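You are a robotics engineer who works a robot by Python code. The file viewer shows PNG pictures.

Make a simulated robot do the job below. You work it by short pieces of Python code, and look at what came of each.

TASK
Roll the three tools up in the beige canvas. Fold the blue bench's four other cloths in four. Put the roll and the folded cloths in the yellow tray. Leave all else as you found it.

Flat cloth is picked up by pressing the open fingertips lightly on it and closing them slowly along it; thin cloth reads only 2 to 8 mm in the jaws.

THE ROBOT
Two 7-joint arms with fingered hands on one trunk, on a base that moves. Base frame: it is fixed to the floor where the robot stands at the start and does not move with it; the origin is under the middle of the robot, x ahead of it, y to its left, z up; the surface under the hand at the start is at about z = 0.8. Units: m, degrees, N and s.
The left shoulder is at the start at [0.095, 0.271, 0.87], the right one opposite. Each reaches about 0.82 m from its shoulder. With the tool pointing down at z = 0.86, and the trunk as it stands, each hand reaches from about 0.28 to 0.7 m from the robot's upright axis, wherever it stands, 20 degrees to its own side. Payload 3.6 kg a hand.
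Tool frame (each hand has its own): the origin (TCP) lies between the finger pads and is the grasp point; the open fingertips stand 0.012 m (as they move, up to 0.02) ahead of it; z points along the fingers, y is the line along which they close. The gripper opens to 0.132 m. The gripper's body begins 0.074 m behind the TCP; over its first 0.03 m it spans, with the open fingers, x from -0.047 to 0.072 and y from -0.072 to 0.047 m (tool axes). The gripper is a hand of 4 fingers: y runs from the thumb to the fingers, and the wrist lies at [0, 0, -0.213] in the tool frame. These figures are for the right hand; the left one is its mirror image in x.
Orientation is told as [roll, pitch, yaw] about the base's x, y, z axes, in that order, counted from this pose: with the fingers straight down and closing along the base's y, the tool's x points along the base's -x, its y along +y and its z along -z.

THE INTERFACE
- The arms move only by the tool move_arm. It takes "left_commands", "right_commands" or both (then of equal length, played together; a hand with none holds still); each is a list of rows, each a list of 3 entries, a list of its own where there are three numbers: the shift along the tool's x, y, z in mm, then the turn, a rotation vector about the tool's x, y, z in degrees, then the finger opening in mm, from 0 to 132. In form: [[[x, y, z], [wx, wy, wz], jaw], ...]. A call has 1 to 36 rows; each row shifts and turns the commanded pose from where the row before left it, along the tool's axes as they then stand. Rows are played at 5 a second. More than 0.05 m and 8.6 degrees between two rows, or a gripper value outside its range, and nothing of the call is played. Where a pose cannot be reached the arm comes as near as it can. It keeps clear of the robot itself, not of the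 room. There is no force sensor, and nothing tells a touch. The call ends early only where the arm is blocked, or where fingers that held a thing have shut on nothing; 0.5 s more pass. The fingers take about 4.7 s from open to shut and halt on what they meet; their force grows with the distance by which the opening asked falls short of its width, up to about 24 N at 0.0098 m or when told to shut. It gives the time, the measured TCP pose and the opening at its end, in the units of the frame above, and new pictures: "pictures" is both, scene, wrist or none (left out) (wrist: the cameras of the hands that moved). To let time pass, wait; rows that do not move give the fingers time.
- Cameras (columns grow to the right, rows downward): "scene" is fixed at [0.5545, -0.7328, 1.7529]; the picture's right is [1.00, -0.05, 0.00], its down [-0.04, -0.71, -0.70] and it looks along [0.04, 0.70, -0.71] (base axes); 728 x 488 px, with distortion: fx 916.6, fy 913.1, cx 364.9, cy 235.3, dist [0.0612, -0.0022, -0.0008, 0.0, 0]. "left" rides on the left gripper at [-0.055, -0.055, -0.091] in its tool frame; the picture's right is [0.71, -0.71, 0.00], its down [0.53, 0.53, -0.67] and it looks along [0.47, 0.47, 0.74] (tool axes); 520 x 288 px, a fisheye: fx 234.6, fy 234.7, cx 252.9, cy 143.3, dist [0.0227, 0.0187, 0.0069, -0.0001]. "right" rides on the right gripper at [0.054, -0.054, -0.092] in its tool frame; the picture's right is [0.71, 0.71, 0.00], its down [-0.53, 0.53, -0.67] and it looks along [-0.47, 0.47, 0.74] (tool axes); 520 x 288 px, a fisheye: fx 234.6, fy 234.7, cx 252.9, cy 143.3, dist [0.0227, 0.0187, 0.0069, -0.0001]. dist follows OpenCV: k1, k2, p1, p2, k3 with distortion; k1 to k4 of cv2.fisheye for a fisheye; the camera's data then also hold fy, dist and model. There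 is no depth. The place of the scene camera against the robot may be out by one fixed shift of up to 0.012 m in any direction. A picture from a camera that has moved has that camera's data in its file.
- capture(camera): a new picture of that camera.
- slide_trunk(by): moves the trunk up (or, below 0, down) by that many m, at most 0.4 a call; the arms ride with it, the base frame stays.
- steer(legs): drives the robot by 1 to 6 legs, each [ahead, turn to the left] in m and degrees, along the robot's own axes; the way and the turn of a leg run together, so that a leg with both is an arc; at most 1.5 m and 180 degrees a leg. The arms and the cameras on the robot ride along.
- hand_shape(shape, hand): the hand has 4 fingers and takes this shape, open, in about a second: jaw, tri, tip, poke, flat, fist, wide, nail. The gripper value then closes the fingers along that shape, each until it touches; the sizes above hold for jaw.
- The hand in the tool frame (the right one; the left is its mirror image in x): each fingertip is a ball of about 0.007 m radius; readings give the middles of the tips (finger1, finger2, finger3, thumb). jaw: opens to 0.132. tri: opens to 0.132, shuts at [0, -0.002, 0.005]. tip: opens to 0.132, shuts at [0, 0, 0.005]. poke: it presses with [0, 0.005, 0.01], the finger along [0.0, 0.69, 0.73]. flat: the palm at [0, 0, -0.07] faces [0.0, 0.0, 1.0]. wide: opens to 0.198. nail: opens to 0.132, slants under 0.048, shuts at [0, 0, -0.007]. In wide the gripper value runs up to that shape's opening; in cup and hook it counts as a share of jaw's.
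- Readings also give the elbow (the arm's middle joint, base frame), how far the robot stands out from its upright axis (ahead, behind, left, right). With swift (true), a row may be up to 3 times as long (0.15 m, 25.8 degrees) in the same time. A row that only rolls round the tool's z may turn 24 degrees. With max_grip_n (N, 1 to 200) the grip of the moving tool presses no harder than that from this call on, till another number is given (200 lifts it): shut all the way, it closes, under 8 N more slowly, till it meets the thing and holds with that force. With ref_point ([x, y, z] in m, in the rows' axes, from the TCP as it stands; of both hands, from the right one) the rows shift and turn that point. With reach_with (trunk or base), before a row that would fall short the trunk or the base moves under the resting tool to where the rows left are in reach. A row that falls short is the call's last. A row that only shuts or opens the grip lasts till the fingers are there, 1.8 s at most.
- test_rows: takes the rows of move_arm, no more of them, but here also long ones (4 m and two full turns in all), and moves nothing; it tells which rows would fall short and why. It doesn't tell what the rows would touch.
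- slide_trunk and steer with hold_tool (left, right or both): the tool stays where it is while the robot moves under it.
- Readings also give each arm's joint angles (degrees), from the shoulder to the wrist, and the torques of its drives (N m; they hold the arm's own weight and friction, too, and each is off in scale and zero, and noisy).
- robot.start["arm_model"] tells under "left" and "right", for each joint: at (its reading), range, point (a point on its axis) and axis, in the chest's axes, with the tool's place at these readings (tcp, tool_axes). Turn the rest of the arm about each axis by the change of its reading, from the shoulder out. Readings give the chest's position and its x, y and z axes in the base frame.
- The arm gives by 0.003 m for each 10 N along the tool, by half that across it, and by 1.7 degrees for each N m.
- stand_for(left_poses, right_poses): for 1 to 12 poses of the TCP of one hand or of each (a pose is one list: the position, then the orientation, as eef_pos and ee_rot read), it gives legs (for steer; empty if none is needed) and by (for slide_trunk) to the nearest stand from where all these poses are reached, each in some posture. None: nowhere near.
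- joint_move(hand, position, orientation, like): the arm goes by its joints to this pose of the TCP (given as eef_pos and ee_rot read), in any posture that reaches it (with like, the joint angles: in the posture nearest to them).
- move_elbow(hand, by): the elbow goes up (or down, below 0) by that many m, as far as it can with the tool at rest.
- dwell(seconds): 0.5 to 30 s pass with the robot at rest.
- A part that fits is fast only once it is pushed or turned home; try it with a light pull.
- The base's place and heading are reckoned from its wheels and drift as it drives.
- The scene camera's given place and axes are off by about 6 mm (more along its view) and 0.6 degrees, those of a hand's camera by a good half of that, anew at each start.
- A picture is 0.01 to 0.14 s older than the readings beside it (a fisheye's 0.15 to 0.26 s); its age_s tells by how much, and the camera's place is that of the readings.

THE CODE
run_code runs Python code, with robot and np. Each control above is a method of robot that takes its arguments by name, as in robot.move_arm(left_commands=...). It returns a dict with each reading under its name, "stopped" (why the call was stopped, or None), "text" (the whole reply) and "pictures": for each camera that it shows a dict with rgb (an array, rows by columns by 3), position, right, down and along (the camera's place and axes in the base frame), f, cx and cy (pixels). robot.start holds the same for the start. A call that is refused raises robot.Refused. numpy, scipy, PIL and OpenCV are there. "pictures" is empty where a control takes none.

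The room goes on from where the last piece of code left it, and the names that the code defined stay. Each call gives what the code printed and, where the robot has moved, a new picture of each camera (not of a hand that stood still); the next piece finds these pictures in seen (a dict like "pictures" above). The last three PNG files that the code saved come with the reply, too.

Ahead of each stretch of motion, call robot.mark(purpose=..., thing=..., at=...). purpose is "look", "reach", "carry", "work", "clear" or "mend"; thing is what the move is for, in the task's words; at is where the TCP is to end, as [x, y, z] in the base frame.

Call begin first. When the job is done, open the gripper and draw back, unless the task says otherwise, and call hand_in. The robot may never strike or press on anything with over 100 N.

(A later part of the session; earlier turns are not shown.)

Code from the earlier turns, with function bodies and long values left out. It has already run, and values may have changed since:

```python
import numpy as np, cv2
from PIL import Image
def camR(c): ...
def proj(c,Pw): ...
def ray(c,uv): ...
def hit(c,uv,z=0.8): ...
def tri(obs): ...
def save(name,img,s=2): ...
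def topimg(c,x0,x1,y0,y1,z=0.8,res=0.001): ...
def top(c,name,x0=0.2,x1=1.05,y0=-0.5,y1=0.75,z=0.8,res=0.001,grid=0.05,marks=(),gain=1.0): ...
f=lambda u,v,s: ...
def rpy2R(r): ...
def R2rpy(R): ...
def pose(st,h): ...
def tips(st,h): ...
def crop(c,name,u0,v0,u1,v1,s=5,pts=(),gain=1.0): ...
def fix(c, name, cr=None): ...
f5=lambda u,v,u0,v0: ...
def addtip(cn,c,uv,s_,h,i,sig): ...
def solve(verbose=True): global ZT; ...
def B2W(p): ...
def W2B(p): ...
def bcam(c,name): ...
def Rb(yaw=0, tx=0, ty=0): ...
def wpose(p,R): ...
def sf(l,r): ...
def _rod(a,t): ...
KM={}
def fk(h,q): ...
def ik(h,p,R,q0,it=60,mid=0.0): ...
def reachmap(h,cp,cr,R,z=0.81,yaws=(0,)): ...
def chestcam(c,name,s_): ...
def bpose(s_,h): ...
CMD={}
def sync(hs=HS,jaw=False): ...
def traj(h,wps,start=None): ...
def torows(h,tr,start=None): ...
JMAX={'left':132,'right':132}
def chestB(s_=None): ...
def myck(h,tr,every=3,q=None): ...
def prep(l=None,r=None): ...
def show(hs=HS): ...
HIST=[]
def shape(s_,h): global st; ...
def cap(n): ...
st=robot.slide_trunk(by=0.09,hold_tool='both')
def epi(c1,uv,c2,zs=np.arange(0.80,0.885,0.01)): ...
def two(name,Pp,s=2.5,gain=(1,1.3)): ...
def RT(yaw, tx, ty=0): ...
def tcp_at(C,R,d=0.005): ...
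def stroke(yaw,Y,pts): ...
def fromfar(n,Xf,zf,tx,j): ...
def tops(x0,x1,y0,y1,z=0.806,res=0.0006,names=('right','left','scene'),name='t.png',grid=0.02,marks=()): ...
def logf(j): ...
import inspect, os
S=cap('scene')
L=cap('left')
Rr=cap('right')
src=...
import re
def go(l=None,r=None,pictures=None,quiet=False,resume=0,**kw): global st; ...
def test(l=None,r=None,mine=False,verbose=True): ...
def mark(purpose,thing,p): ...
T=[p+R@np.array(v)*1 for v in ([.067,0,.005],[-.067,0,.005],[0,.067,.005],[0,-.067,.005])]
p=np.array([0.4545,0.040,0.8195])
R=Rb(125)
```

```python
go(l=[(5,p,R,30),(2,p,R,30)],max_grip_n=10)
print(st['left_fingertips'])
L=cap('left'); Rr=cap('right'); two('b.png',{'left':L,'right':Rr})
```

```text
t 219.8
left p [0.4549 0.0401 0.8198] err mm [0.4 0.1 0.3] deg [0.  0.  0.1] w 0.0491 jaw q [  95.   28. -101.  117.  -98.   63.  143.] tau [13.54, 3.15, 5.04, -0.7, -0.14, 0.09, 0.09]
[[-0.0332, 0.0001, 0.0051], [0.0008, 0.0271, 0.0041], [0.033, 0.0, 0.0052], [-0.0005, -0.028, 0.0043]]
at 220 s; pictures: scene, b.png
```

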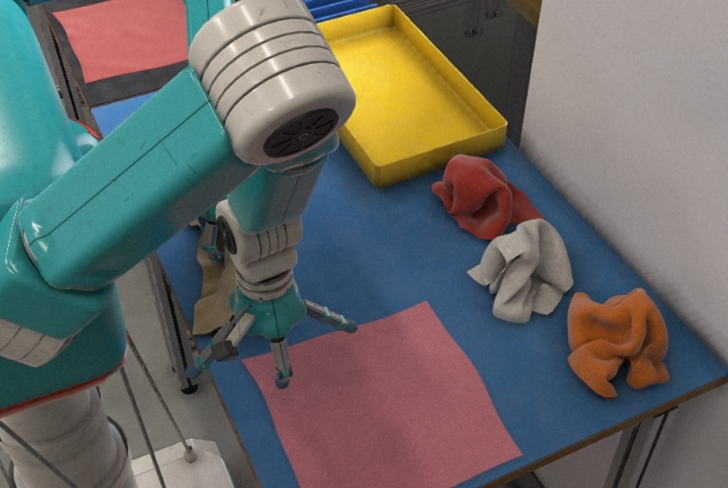

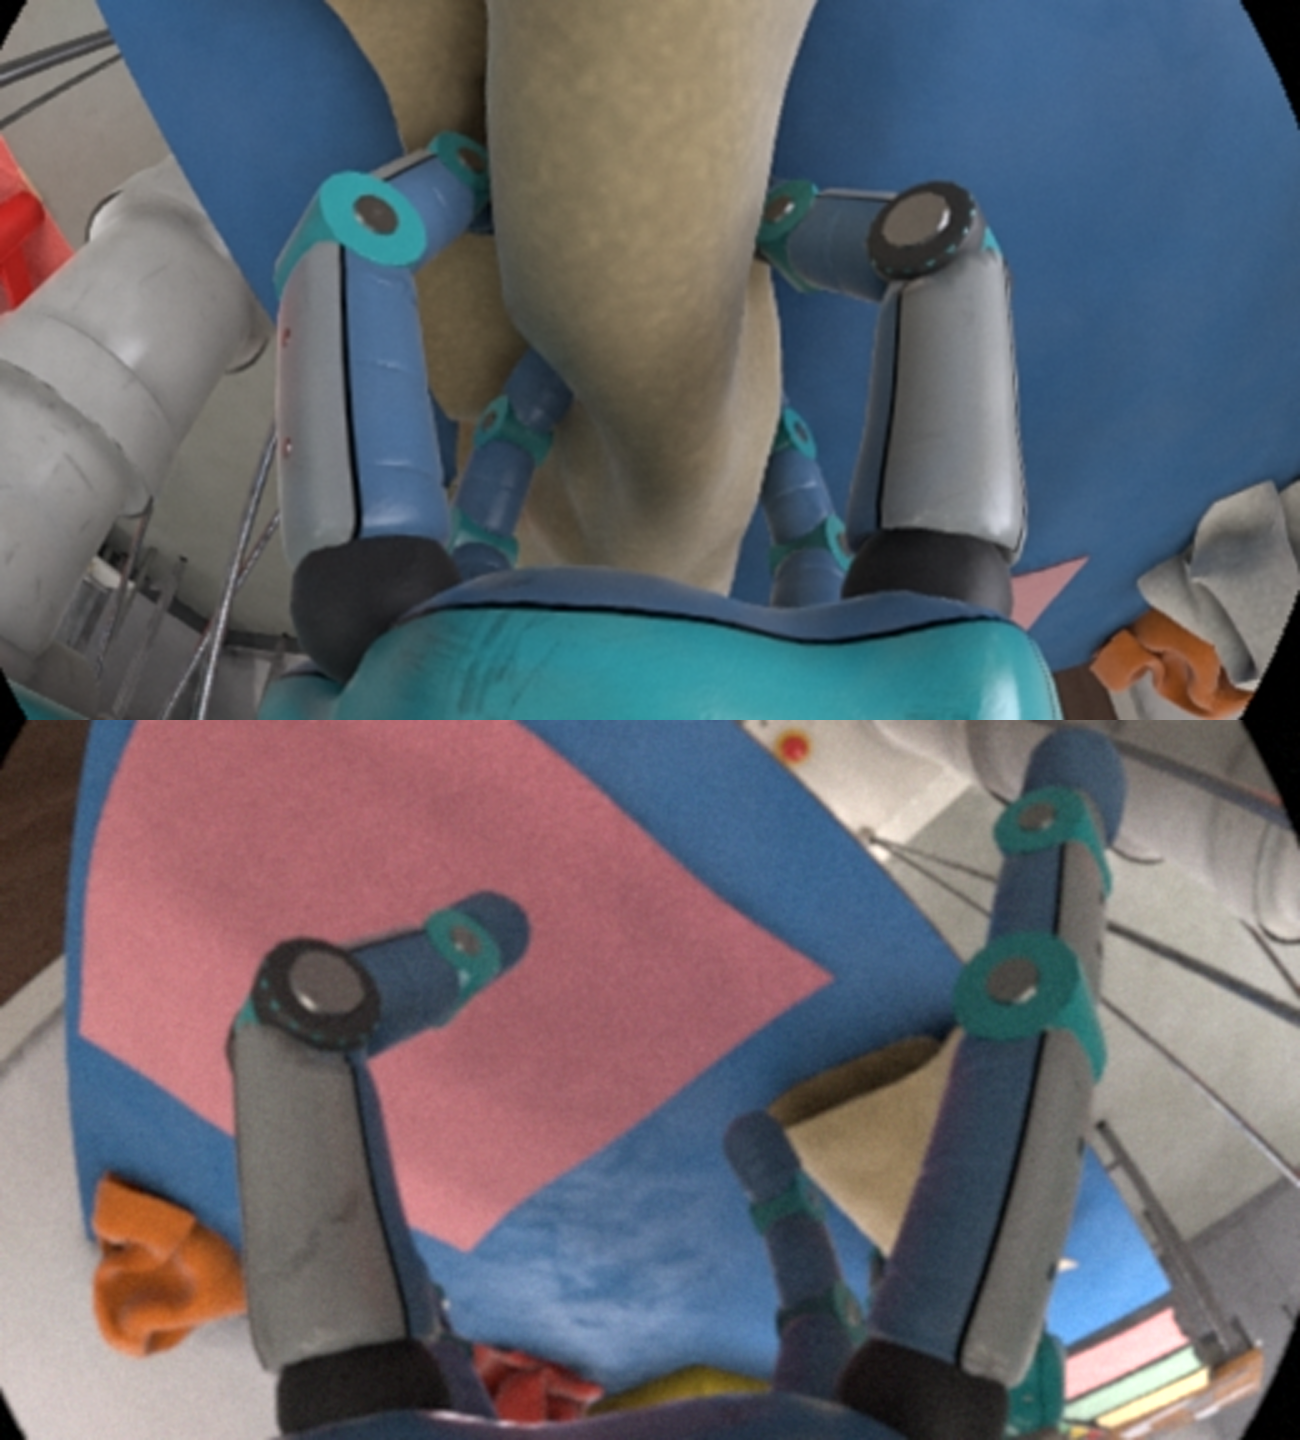

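```python
mark('carry','the roll of tools',[0.865,0.247,0.83])
go(l=[(6,[0.460,0.043,0.862],R,30)],max_grip_n=14)
print(st['left_fingertips'])
L=cap('left'); Rr=cap('right'); two('b.png',{'left':L,'right':Rr}); S=cap('scene'); crop(S,'a.png',120,130,360,380,4)
```

```text
t 221.2
left p [0.4601 0.0425 0.8624] err mm [ 0.1 -0.5  0.4] deg [ 0.1 -0.1 -0. ] w 0.0466 jaw q [ 99.  32. -97. 119. -92.  65. 140.] tau [14.05, 3.73, 5.65, -0.97, 0.02, 0.11, 0.03]
[[-0.0332, 0.0001, 0.0051], [0.0001, 0.0263, 0.0035], [0.0325, 0.0005, 0.004], [0.0, -0.0262, 0.0048]]
at 222 s; pictures: scene, left, b.png, a.png
```

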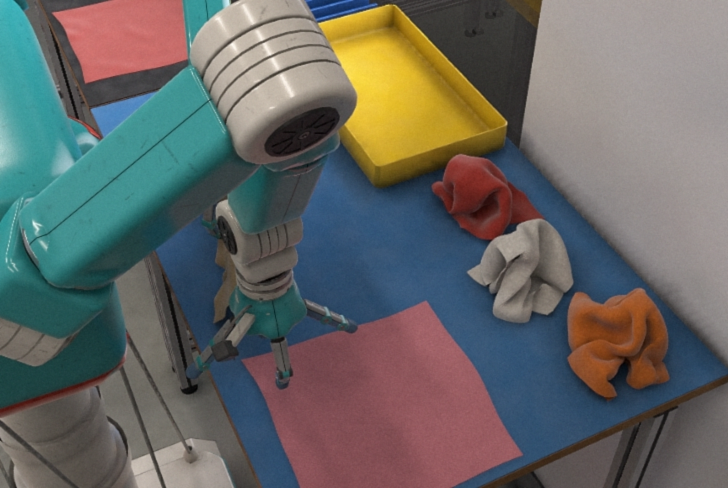

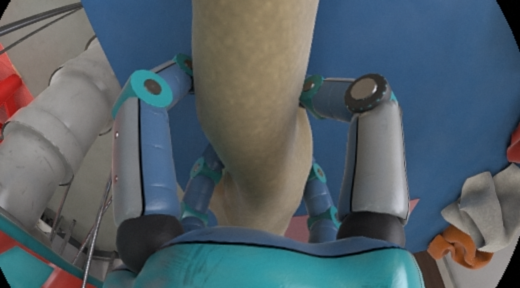

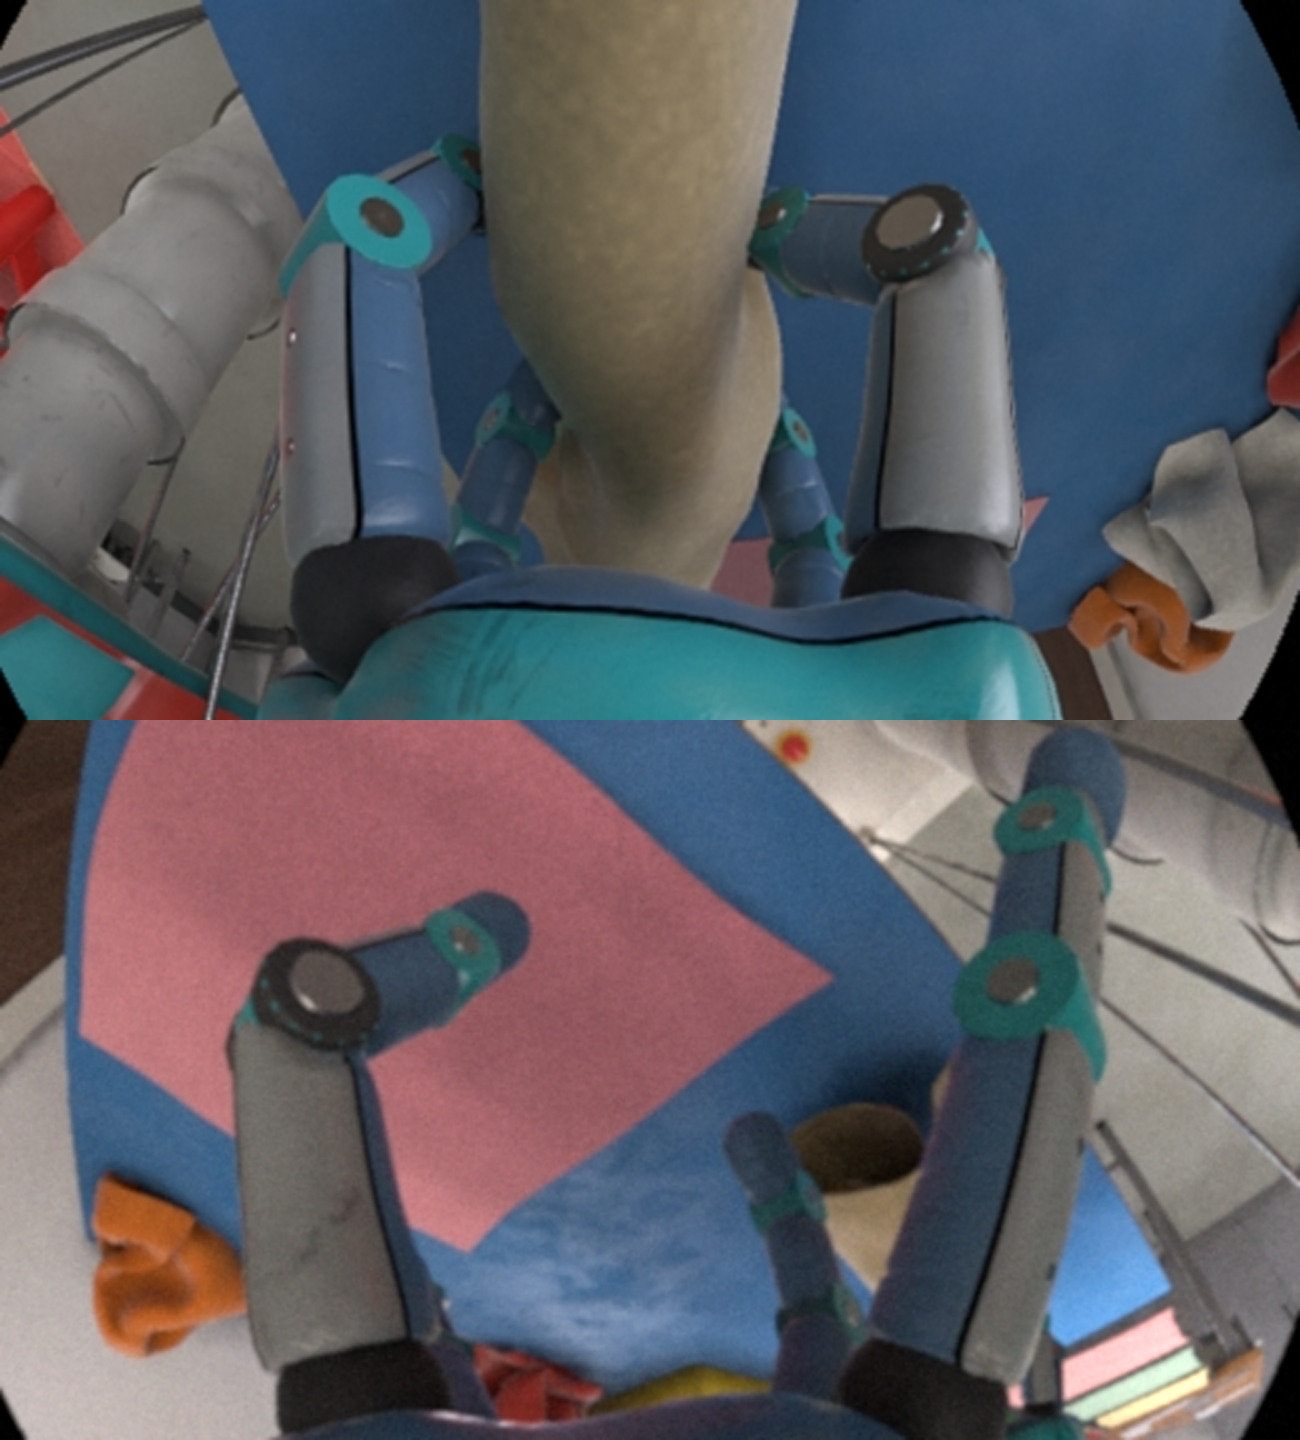

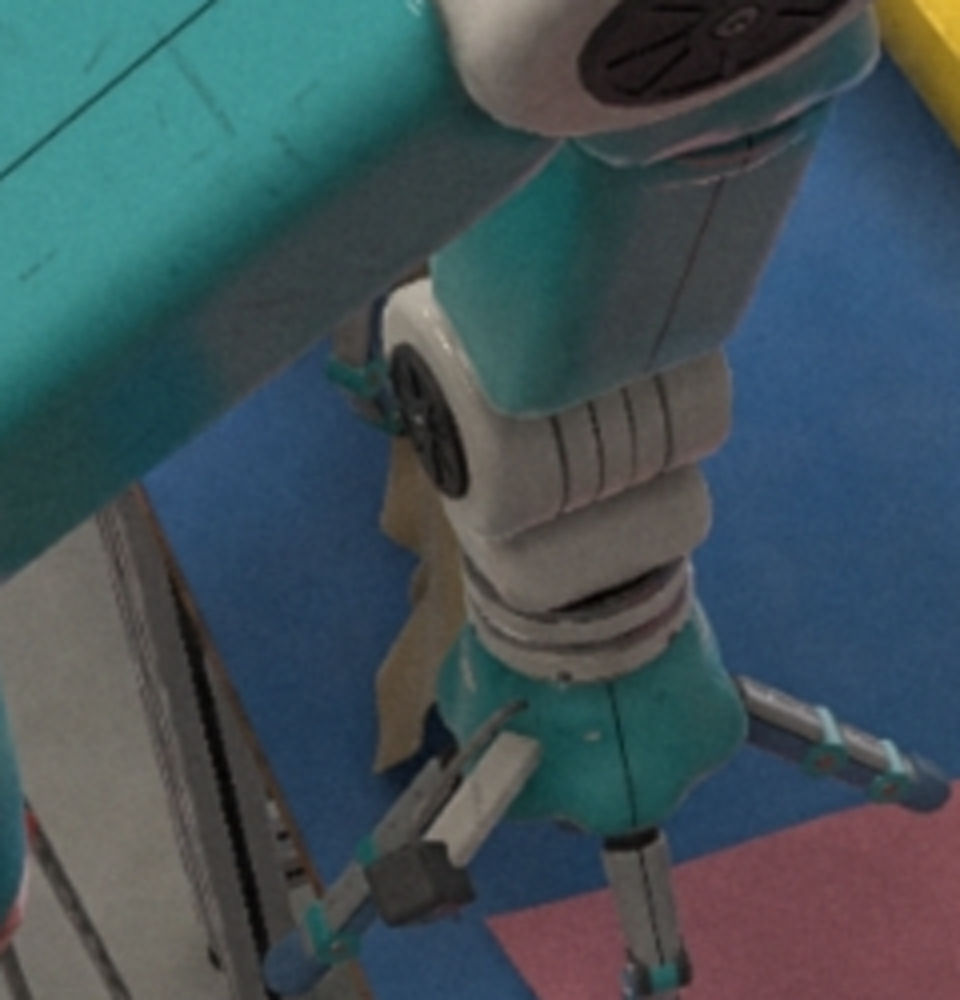

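```python
print(st['t']); show(); print(CMD['left'][0],CMD['left'][2])
L=cap('left'); Rr=cap('right'); S=cap('scene')
crop(Rr,'a.png',280,110,420,260,7,gain=1.5)
```

```text
221.2
left p [0.4601 0.0425 0.8624] err mm [ 0.1 -0.5  0.4] deg [ 0.1 -0.1 -0. ] w 0.0466 jaw q [ 99.  32. -97. 119. -92.  65. 140.] tau [14.05, 3.73, 5.65, -0.97, 0.02, 0.11, 0.03]
right p [ 0.4217 -0.2328  0.8997] err mm [ 0.  -0.4 -0.7] deg [-0.1  0.   0. ] w 0.0625 tip q [ 136.   46. -147.  144.   90.  -26.   11.] tau [10.54, 1.56, 1.97, 0.24, -0.07, -0.08, -0.13]
[0.46  0.043 0.862] 30.0
at 222 s; pictures: a.png
```

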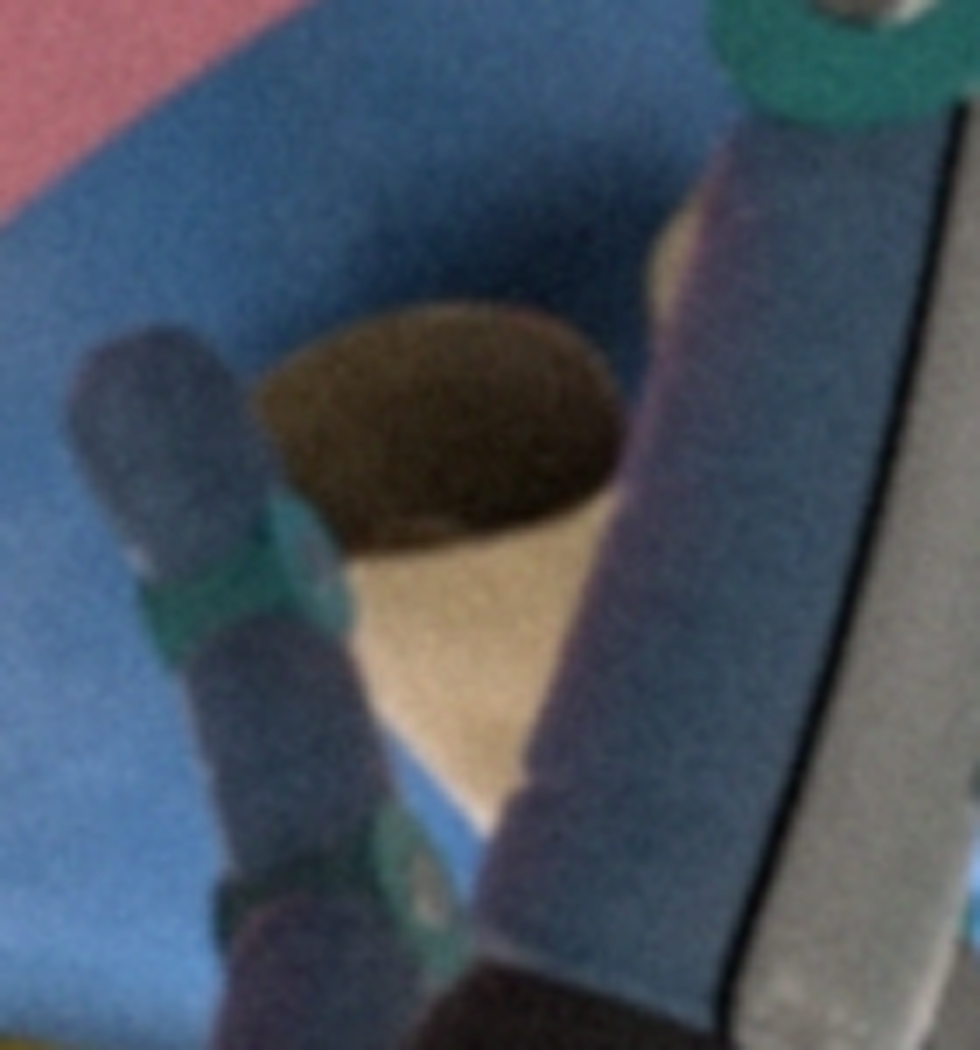

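```python
w=[(6,[0.505,0.075,0.912],Rb(98),30),(7,[0.575,0.135,0.942],Rb(48),30),(7,[0.67,0.205,0.945],Rb(-2,6),30),(8,[0.79,0.245,0.915],Rb(-45,26),30)]
Rp=Rb(-45,36)
w2=[(5,[0.835,0.247,0.862],Rb(-45,33),30),(5,tcp_at(np.array([0.876,0.247,0.827]),Rp),Rp,30)]
print(w2[-1][1])
test(l=w+w2,mine=True)
```

```text
[0.8731 0.247  0.831 ]
left rows 38 max step 17.8 mm 7.4 deg
l 0 [0.465 0.046 0.868] [ 98.  33. -97. 118. -91.  66. 135.] elbow [0.5  0.31 1.2 ] 
l 3 [0.487 0.062 0.896] [100.  38. -94. 117. -86.  69. 115.] elbow [0.49 0.33 1.21] 
l 6 [0.514 0.082 0.918] [100.  43. -92. 115. -83.  71.  91.] elbow [0.48 0.36 1.22] 
l 9 [0.542 0.107 0.934] [ 99.  47. -90. 112. -81.  74.  62.] elbow [0.47 0.38 1.22] 
l 12 [0.575 0.135 0.942] [ 98.  50. -89. 107. -80.  76.  31.] elbow [0.47 0.4  1.22] 
l 15 [0.613 0.167 0.944] [ 96.  53. -90. 102. -82.  76.   3.] elbow [0.46 0.41 1.22] 
l 18 [0.656 0.197 0.945] [ 95.  54. -89.  94. -83.  75. -27.] elbow [0.46 0.42 1.21] 
l 21 [0.701 0.219 0.942] [ 94.  54. -90.  89. -88.  72. -49.] elbow [0.46 0.42 1.21] 
l 24 [0.749 0.236 0.931] [ 91.  52. -90.  83. -96.  65. -69.] elbow [0.46 0.42 1.19] 
l 27 [0.79  0.245 0.915] [  88.   50.  -89.   76. -101.   58.  -85.] elbow [0.47 0.41 1.17] 
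l 30 [0.819 0.247 0.884] [  84.   46.  -90.   70. -106.   51.  -85.] elbow [0.48 0.4  1.15] 
l 33 [0.844 0.247 0.854] [  81.   41.  -90.   61. -108.   45.  -86.] elbow [0.48 0.38 1.12] 
l 36 [0.868 0.247 0.835] [  79.   35.  -90.   48. -106.   41.  -93.] elbow [0.49 0.35 1.1 ] 
l 37 [0.873 0.247 0.831] [  79.   33.  -90.   46. -105.   40.  -94.] elbow [0.49 0.34 1.09] 
every row is in reach
left fingertips at the last pose, as now bent (base frame): [[0.745, 0.543, 0.842], [0.725, 0.58, 0.84], [0.694, 0.571, 0.815], [0.712, 0.535, 0.818]]
at 222 s; pictures: scene
```

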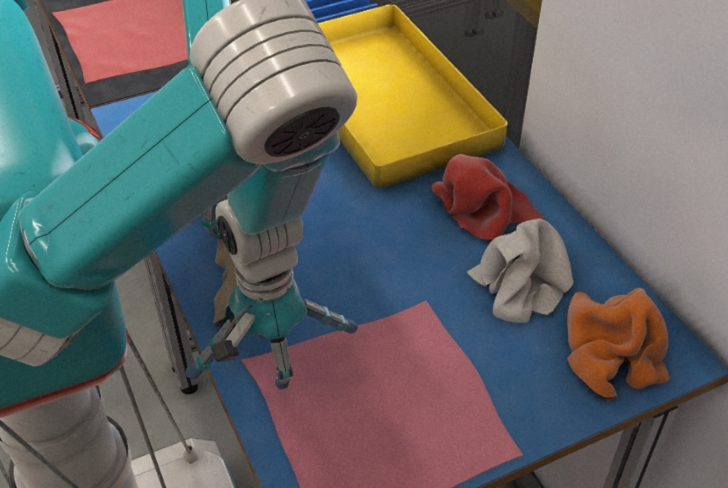

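```python
w=[(6,[0.505,0.075,0.912],Rb(98),30),(7,[0.575,0.135,0.942],Rb(48),30),(7,[0.67,0.205,0.948],Rb(-2,6),30),(8,[0.79,0.245,0.925],Rb(-45,22),30)]
go(l=w)
print(st['left_fingertips'])
L=cap('left'); S=cap('scene'); two('b.png',{'left':L}); crop(S,'a.png',290,0,540,210,5)
```

```text
t 227.7
left p [0.7905 0.2448 0.9258] err mm [ 0.5 -0.2  0.8] deg [0.3 0.1 0. ] w 0.0255 jaw q [ 89.  49. -87.  72. -96.  63. -90.] tau [19.15, 5.2, 6.19, -1.82, -0.35, -0.3, 0.14]
[[-0.021, 0.0003, 0.0057], [0.0004, 0.0149, 0.0041], [0.0178, 0.0001, 0.0039], [-0.0001, -0.0183, 0.0041]]
at 228 s; pictures: scene, left, b.png, a.png
```

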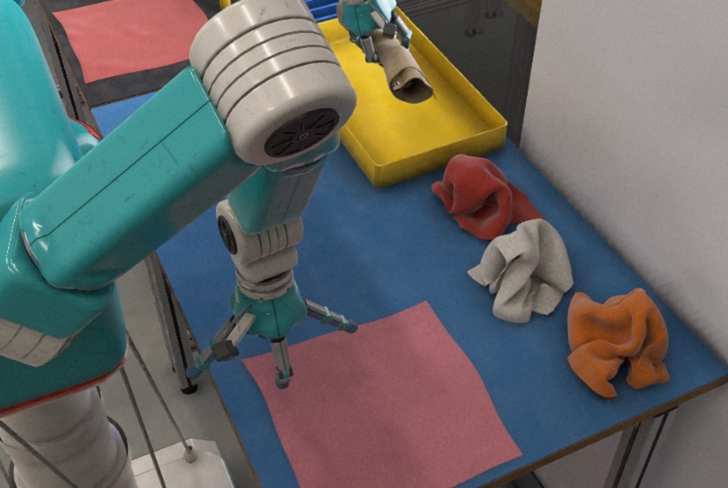

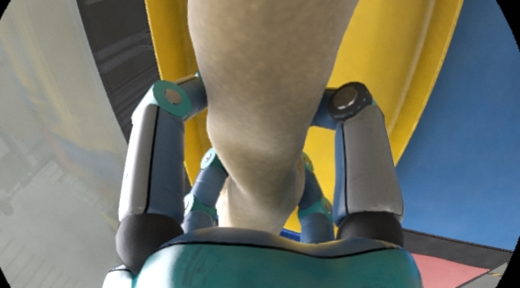

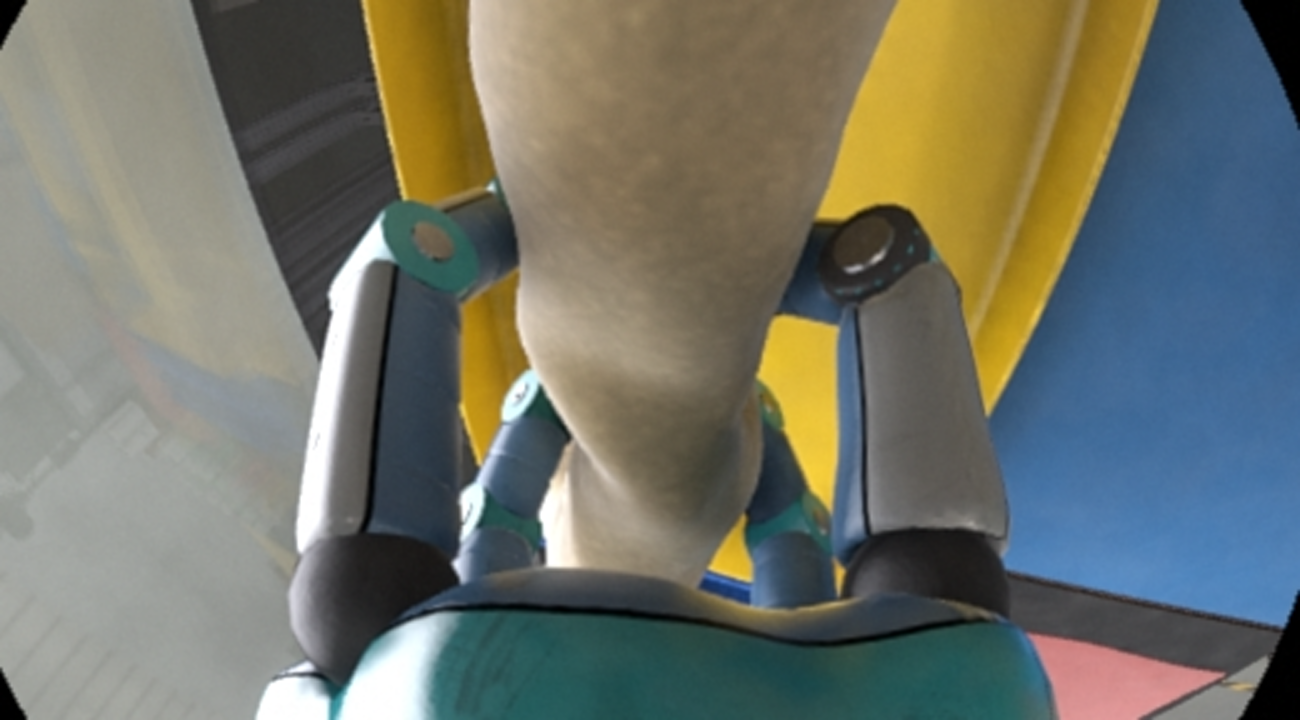

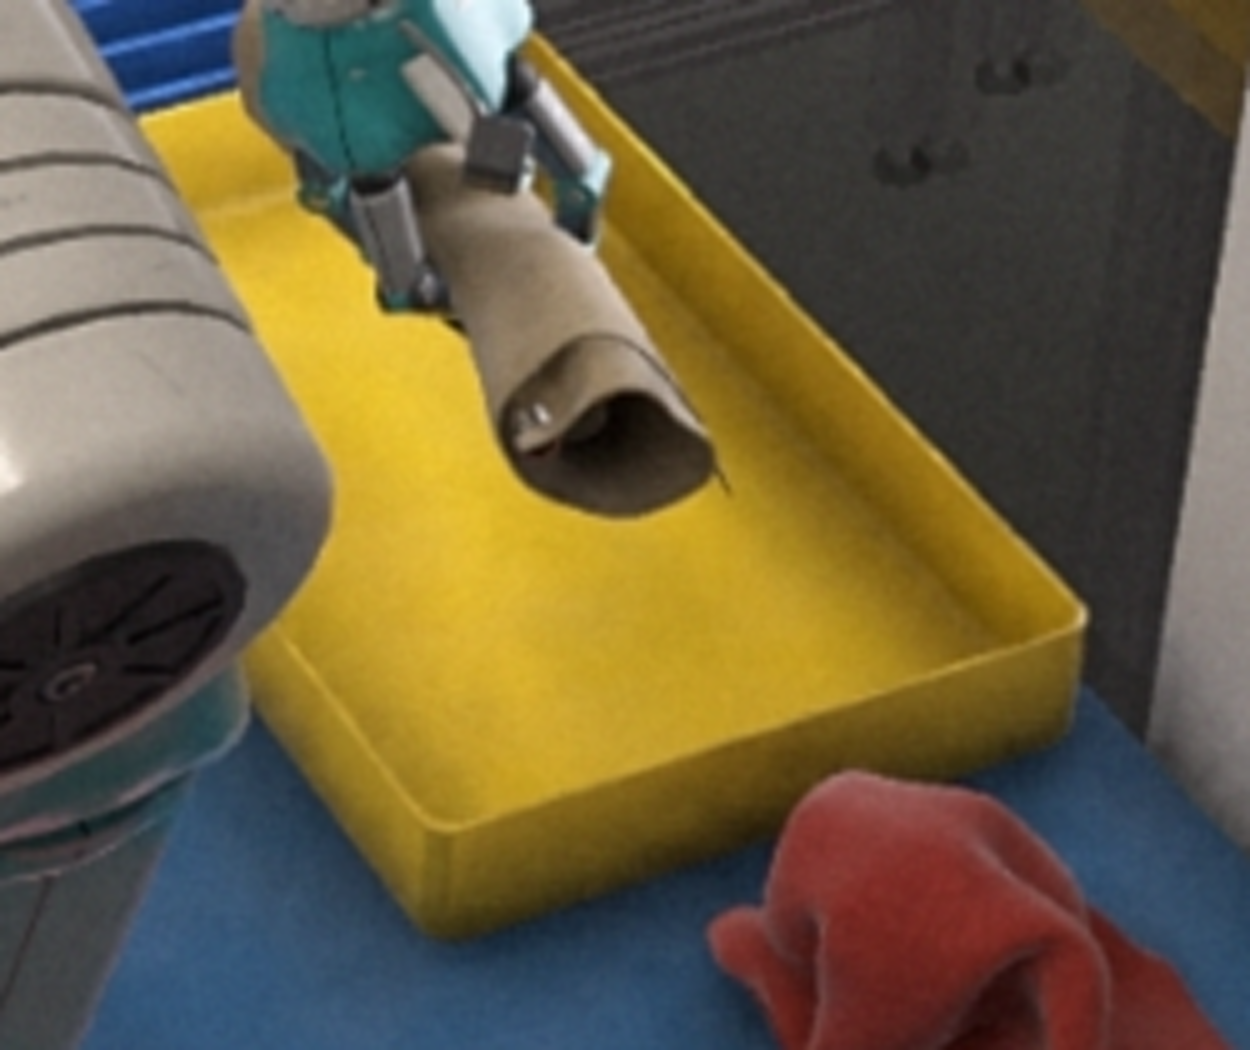

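```python
def capn(n,k=4):
    cs=[cap(n) for _ in range(k)]; c=dict(cs[0]); c['rgb']=np.mean([x['rgb'].astype(np.float32) for x in cs],0).round().astype(np.uint8); return c
S=capn('scene',6); L=capn('left',3)
crop(S,'a.png',370,45,450,115,14,gain=1.3)
for uv in [(413,92),(414,103),(411,78),(390,84),(433,93),(435,98)]:
    r_=ray(S,uv); P0=np.array(S['position'])
    print(uv,[np.round(P0+r_*(y-P0[1])/r_[1],3) for y in (0.09,0.105,0.12)])
print(st['t'])
```

```text
(413, 92) [array([0.764, 0.09 , 0.951]), array([0.772, 0.105, 0.939]), array([0.78 , 0.12 , 0.926])]
(414, 103) [array([0.767, 0.09 , 0.931]), array([0.775, 0.105, 0.918]), array([0.783, 0.12 , 0.905])]
(411, 78) [array([0.76 , 0.09 , 0.977]), array([0.768, 0.105, 0.965]), array([0.776, 0.12 , 0.953])]
(390, 84) [array([0.726, 0.09 , 0.977]), array([0.734, 0.105, 0.965]), array([0.741, 0.12 , 0.953])]
(433, 93) [array([0.798, 0.09 , 0.939]), array([0.806, 0.105, 0.926]), array([0.815, 0.12 , 0.914])]
(435, 98) [array([0.802, 0.09 , 0.929]), array([0.81 , 0.105, 0.916]), array([0.819, 0.12 , 0.903])]
227.7
at 228 s; pictures: a.png
```

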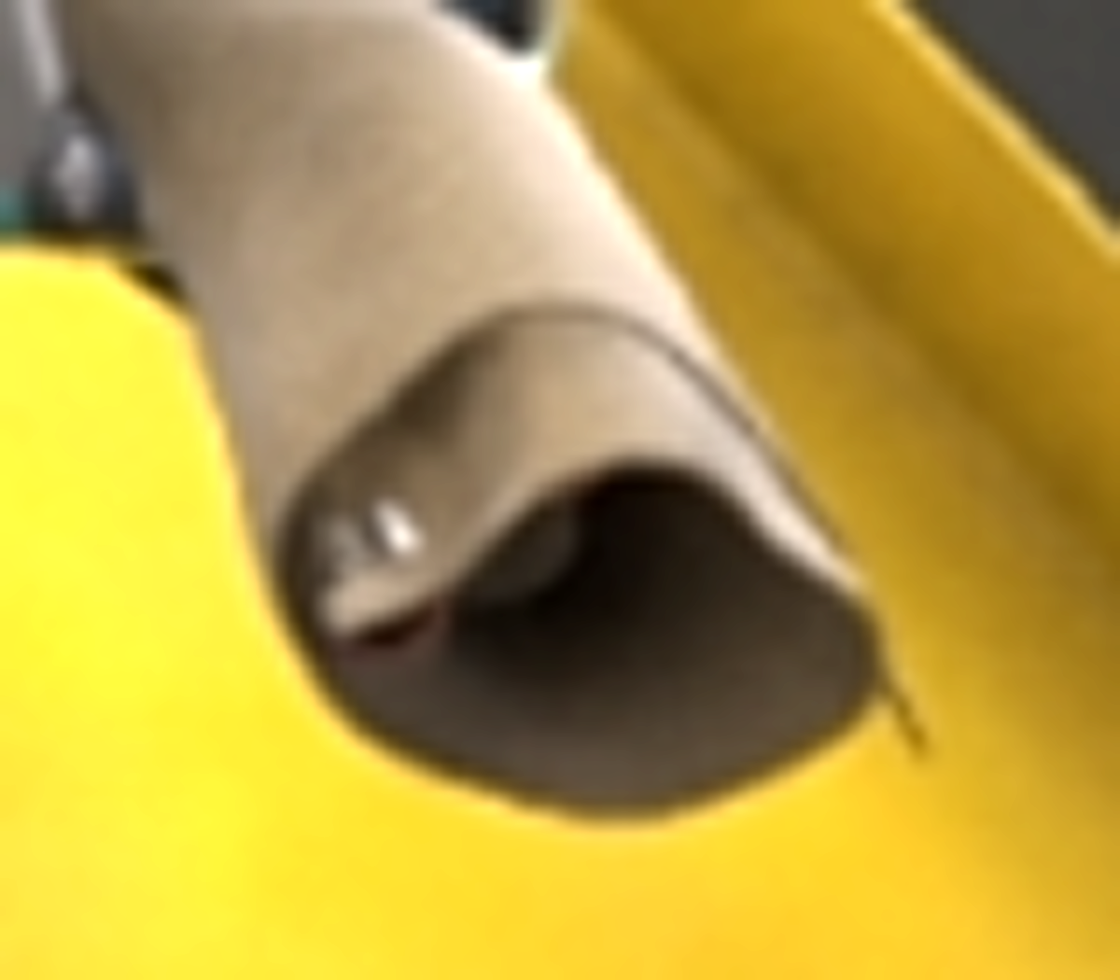

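```python
print(KM['left'][1].tolist())
for t_ in (24,27,30,33):
    Rp=Rb(-45,t_)
    w2=[(5,[0.835,0.250,0.865],Rb(-45,t_),30),(5,tcp_at(np.array([0.882,0.250,0.822]),Rp),Rp,30)]
    print(t_,test(l=w2,verbose=False)[:200]); 
    cp,cr=chestB(); q,e,ps=ik('left',cr.T@(w2[-1][1]-cp),cr.T@Rp,st['left_joint angles'],mid=0.05); print(np.round(q),round(e,4))
```

```text
[[-66.0, 170.0], [-23.0, 147.0], [-147.0, 147.0], [2.0, 144.0], [-164.0, 164.0], [-115.0, 115.0], [-172.0, 172.0]]
24 left hand would fall short: row 9, 10 (row 9: the arm is stretched; short by 0.006 m and 0.0 degrees; the last pose is in reach with the trunk moved by -0.05 m; with reach_with the robot looks for a p
[  81.   14.  -82.    4.  -83.   53. -131.] 0.015
27 every row is in reach
left fingertips at the last pose, as now bent (base frame): [[0.741, 0.553, 0.83], [0.729, 0.576, 0.828], [0.707, 0.57, 0.817], [0.717, 0.546, 0.818]]
[  80.   18.  -81.   12.  -88.   50. -125.] 0.0034
30 every row is in reach
left fingertips at the last pose, as now bent (base frame): [[0.741, 0.553, 0.83], [0.729, 0.577, 0.829], [0.708, 0.57, 0.816], [0.718, 0.546, 0.817]]
[  79.   25.  -84.   27.  -94.   46. -113.] 0.0001
33 every row is in reach
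left fingertips at the last pose, as now bent (base frame): [[0.741, 0.553, 0.831], [0.728, 0.576, 0.829], [0.708, 0.57, 0.816], [0.718, 0.546, 0.817]]
[  78.   29.  -86.   36.  -99.   43. -105.] 0.0
at 228 s; pictures: scene
```

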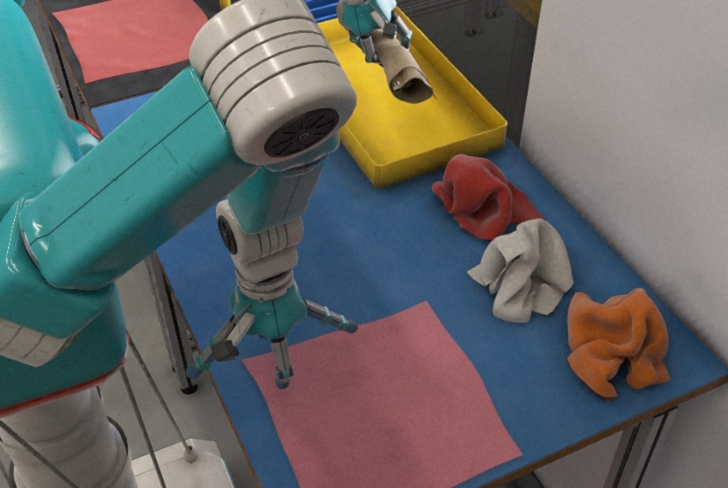

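```python
Rp=Rb(-45,30); Cp=np.array([0.882,0.250,0.823])
mark('carry','the roll of tools into the yellow tray',tcp_at(Cp,Rp))
w2=[(5,tcp_at(np.array([0.825,0.249,0.862]),Rb(-45,27)),Rb(-45,27),30),(3,tcp_at(np.array([0.846,0.25,0.832]),Rp),Rp,30),(5,tcp_at(Cp,Rp),Rp,30)]
go(l=w2)
print(st['left_fingertips'], np.round(W2B(tips(st,'left')),3))
L=cap('left'); S=capn('scene',3); crop(S,'a.png',290,0,540,210,5)
```

```text
t 231.0
left p [0.8794 0.2506 0.8284] err mm [-0.1  0.6  1.1] deg [0.4 0.2 0.1] w 0.0273 jaw q [  79.   26.  -85.   28.  -94.   47. -112.] tau [18.46, 4.27, 2.52, -1.52, -0.15, -0.44, 0.13]
[[-0.021, 0.0003, 0.0057], [-0.0005, 0.0172, 0.0046], [0.0192, 0.0004, 0.005], [-0.0001, -0.0183, 0.0041]] [[0.895 0.236 0.831]
 [0.893 0.262 0.831]
 [0.87  0.265 0.818]
 [0.87  0.238 0.818]]
at 231 s; pictures: scene, left, a.png
```

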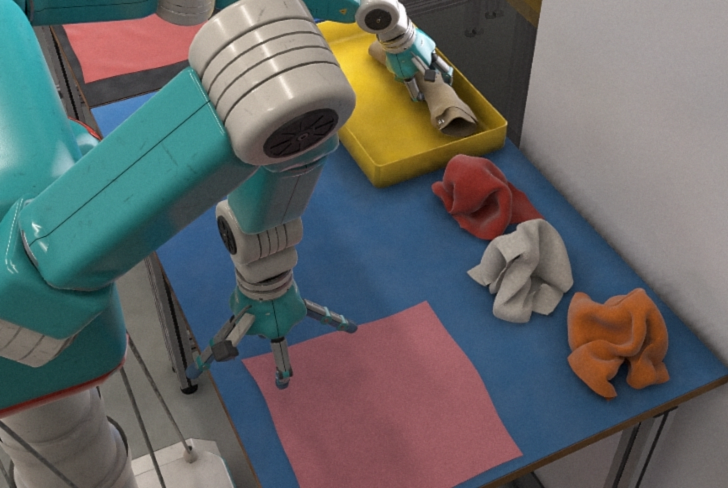

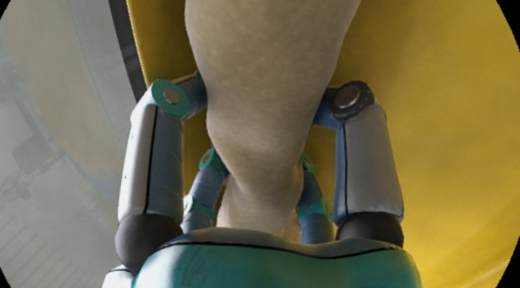

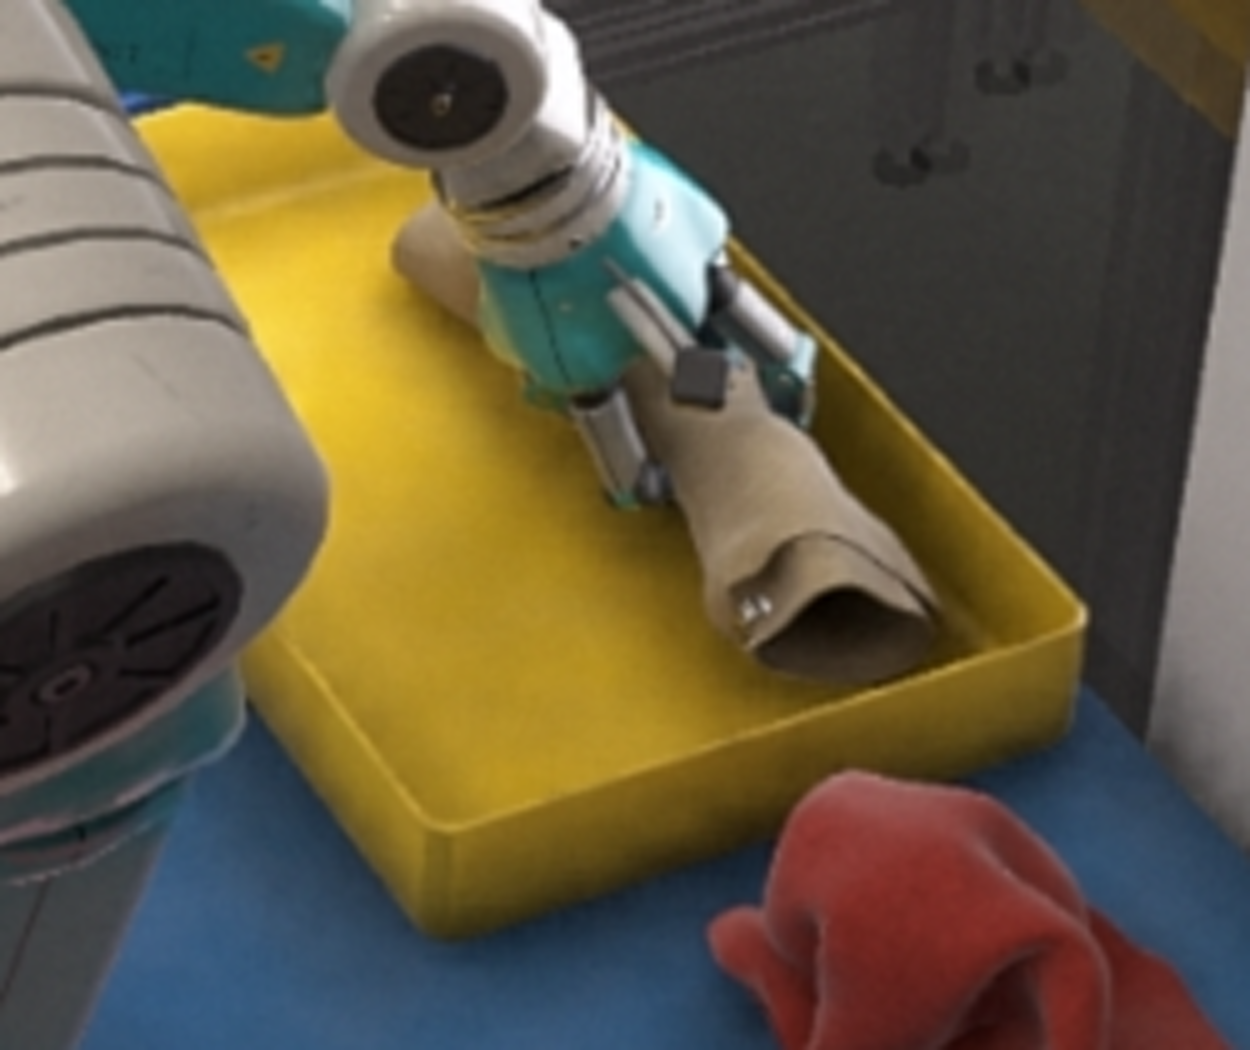

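```python
mark('clear','the roll of tools',[0.80,0.25,0.95])
go(l=[(6,tcp_at(np.array([0.881,0.25,0.8245]),Rp),Rp,60),(6,tcp_at(np.array([0.875,0.25,0.8315]),Rp),Rp,92)],max_grip_n=24,resume=2)
print(st['left_fingertips'], np.round(W2B(tips(st,'left')),3))
L=cap('left'); S=capn('scene',3); crop(S,'a.png',290,0,540,210,5)
```

```text
t 234.7
left p [0.8736 0.2491 0.8428] err mm [ 1.1 -0.9  7. ] deg [-0.   0.2  0.1] w 0.0964 jaw q [  81.   30.  -87.   36.  -95.   48. -107.] tau [11.5, 3.14, 1.4, -0.81, 0.14, 0.71, -0.02]
[[-0.0517, 0.0003, 0.0053], [0.0003, 0.0521, 0.0058], [0.0582, 0.0004, 0.005], [-0.0004, -0.06, 0.0054]] [[0.908 0.213 0.856]
 [0.908 0.286 0.856]
 [0.841 0.29  0.818]
 [0.84  0.206 0.817]]
at 235 s; pictures: scene, left, a.png
```

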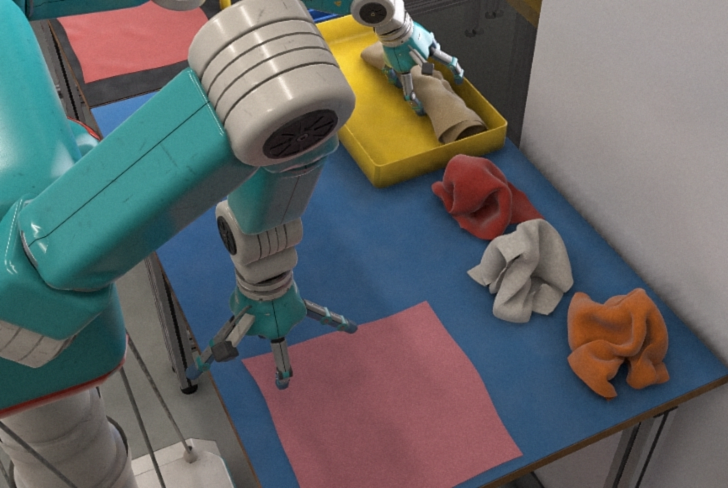

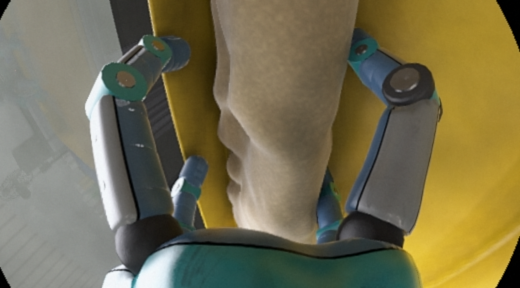

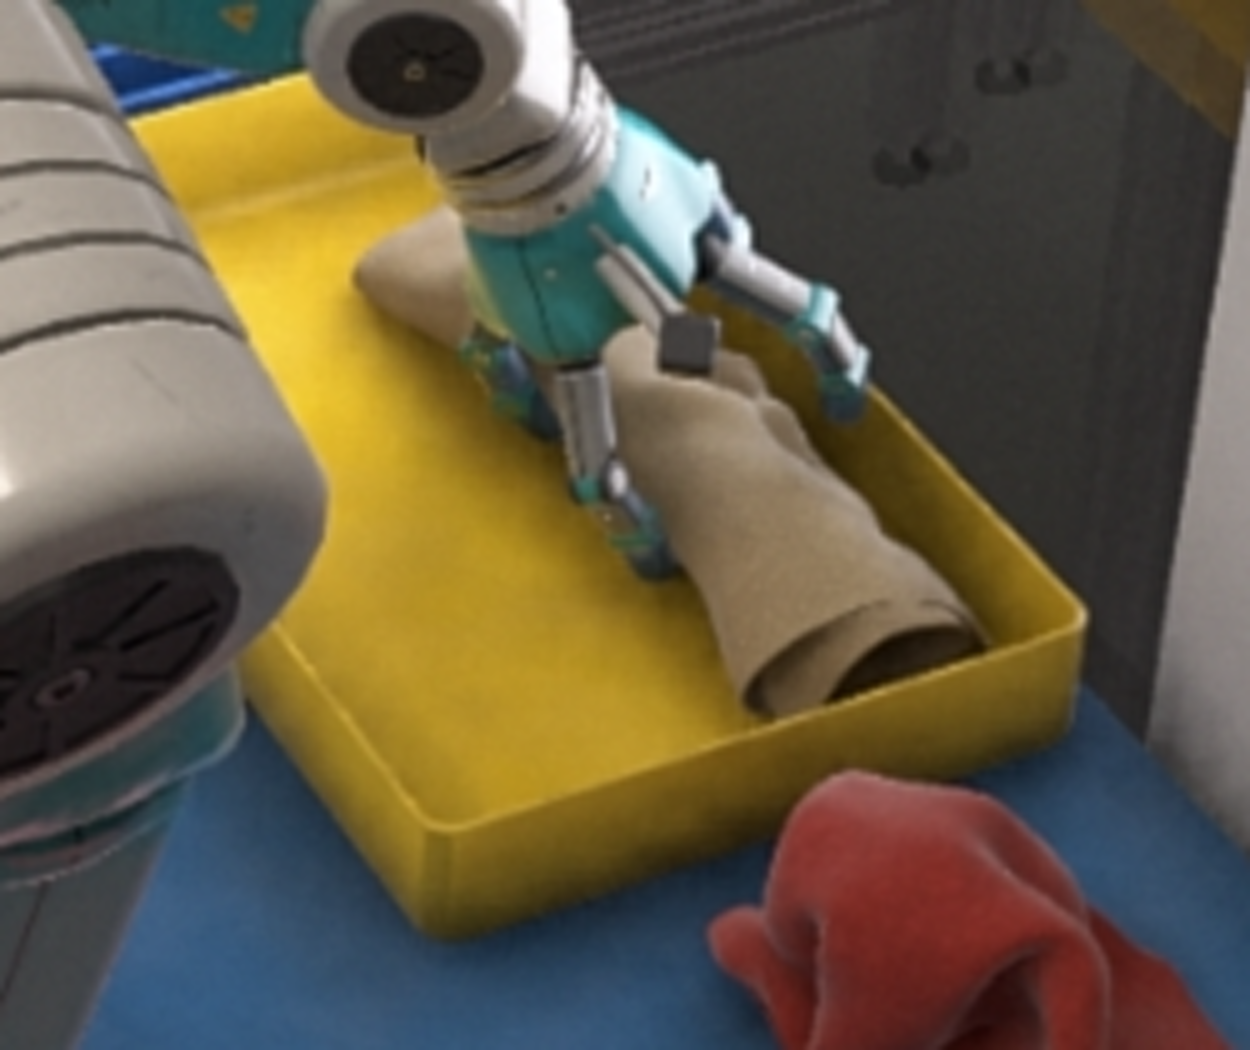

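```python
S=capn('scene',3); Rr=capn('right',2)
a=top(S,None,0.36,0.70,-0.46,-0.12,z=0.803,res=0.0005,grid=0.02)
b=top(Rr,None,0.36,0.70,-0.46,-0.12,z=0.803,res=0.0005,grid=0.02)
Image.fromarray(np.hstack([a,b])).save('t.png')
pl=np.array([0.527,-0.174,0.86]); pr=np.array([0.522,-0.402,0.86])
for tl in (0,-5,-8):
    wl=[(4,[0.845,0.25,0.885],Rb(-45,28),92),(7,[0.73,0.19,0.95],Rb(-12,12),92),(8,[0.60,0.0,0.93],Rb(45,0,-3),92),(7,pl,Rb(90,0,tl),92),(4,pl-[0,0,0.046],None,None)]
    wr=[(4,None,None,None),(7,[0.47,-0.27,0.90],Rb(20),70),(8,[0.51,-0.37,0.89],Rb(62),70),(7,pr,Rb(90),70),(4,pr-[0,0,0.046],None,None)]
    print(tl); test(l=wl,r=wr)
```

```text
0
left rows 30 max step 37.1 mm 7.5 deg
right rows 30 max step 16.2 mm 5.5 deg
left hand would fall short: row 24, 25, 26 (row 24: the arm would meet the robot's body; short by 0.014 m and 3.0 degrees; no clear posture reaches the last pose from here; it does with the tool turned by [-6.0, -14.0, 0.0] degrees about the base axes; with reach_with the robot looks for a place from which the rows are in reach)
left fingertips at the last pose, as now bent (base frame): [[0.535, 0.085, 0.808], [0.506, 0.017, 0.807], [0.576, -0.017, 0.807], [0.61, 0.059, 0.808]]
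right fingertips at the last pose, as now bent (base frame): [[0.669, -0.263, 0.82], [0.6, -0.192, 0.809], [0.599, -0.088, 0.823], [0.67, -0.163, 0.809]]
-5
left rows 30 max step 37.1 mm 7.5 deg
right rows 30 max step 16.2 mm 5.5 deg
left hand would fall short: row 25 (row 25: the arm would meet the robot's body; short by 0.018 m and 4.0 degrees; the last pose is in reach with the trunk moved by -0.3 m; with reach_with the robot looks for a place from which the rows are in reach)
left fingertips at the last pose, as now bent (base frame): [[0.535, 0.084, 0.804], [0.506, 0.017, 0.807], [0.576, -0.017, 0.813], [0.61, 0.059, 0.808]]
right fingertips at the last pose, as now bent (base frame): [[0.669, -0.263, 0.82], [0.6, -0.192, 0.809], [0.599, -0.088, 0.823], [0.67, -0.163, 0.809]]
-8
left rows 30 max step 37.1 mm 7.5 deg
right rows 30 max step 16.2 mm 5.5 deg
left hand would fall short: row 29, 30 (row 29: the arm would meet the robot's body; short by 0.012 m and 0.0 degrees; the last pose is in reach with the trunk moved by -0.05 m; with reach_with the robot looks for a place from which the rows are in reach)
left fingertips at the last pose, as now bent (base frame): [[0.535, 0.084, 0.801], [0.506, 0.016, 0.807], [0.576, -0.017, 0.816], [0.61, 0.058, 0.808]]
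right fingertips at the last pose, as now bent (base frame): [[0.669, -0.263, 0.82], [0.6, -0.192, 0.809], [0.599, -0.088, 0.823], [0.67, -0.163, 0.809]]
at 235 s; pictures: scene, t.png
```

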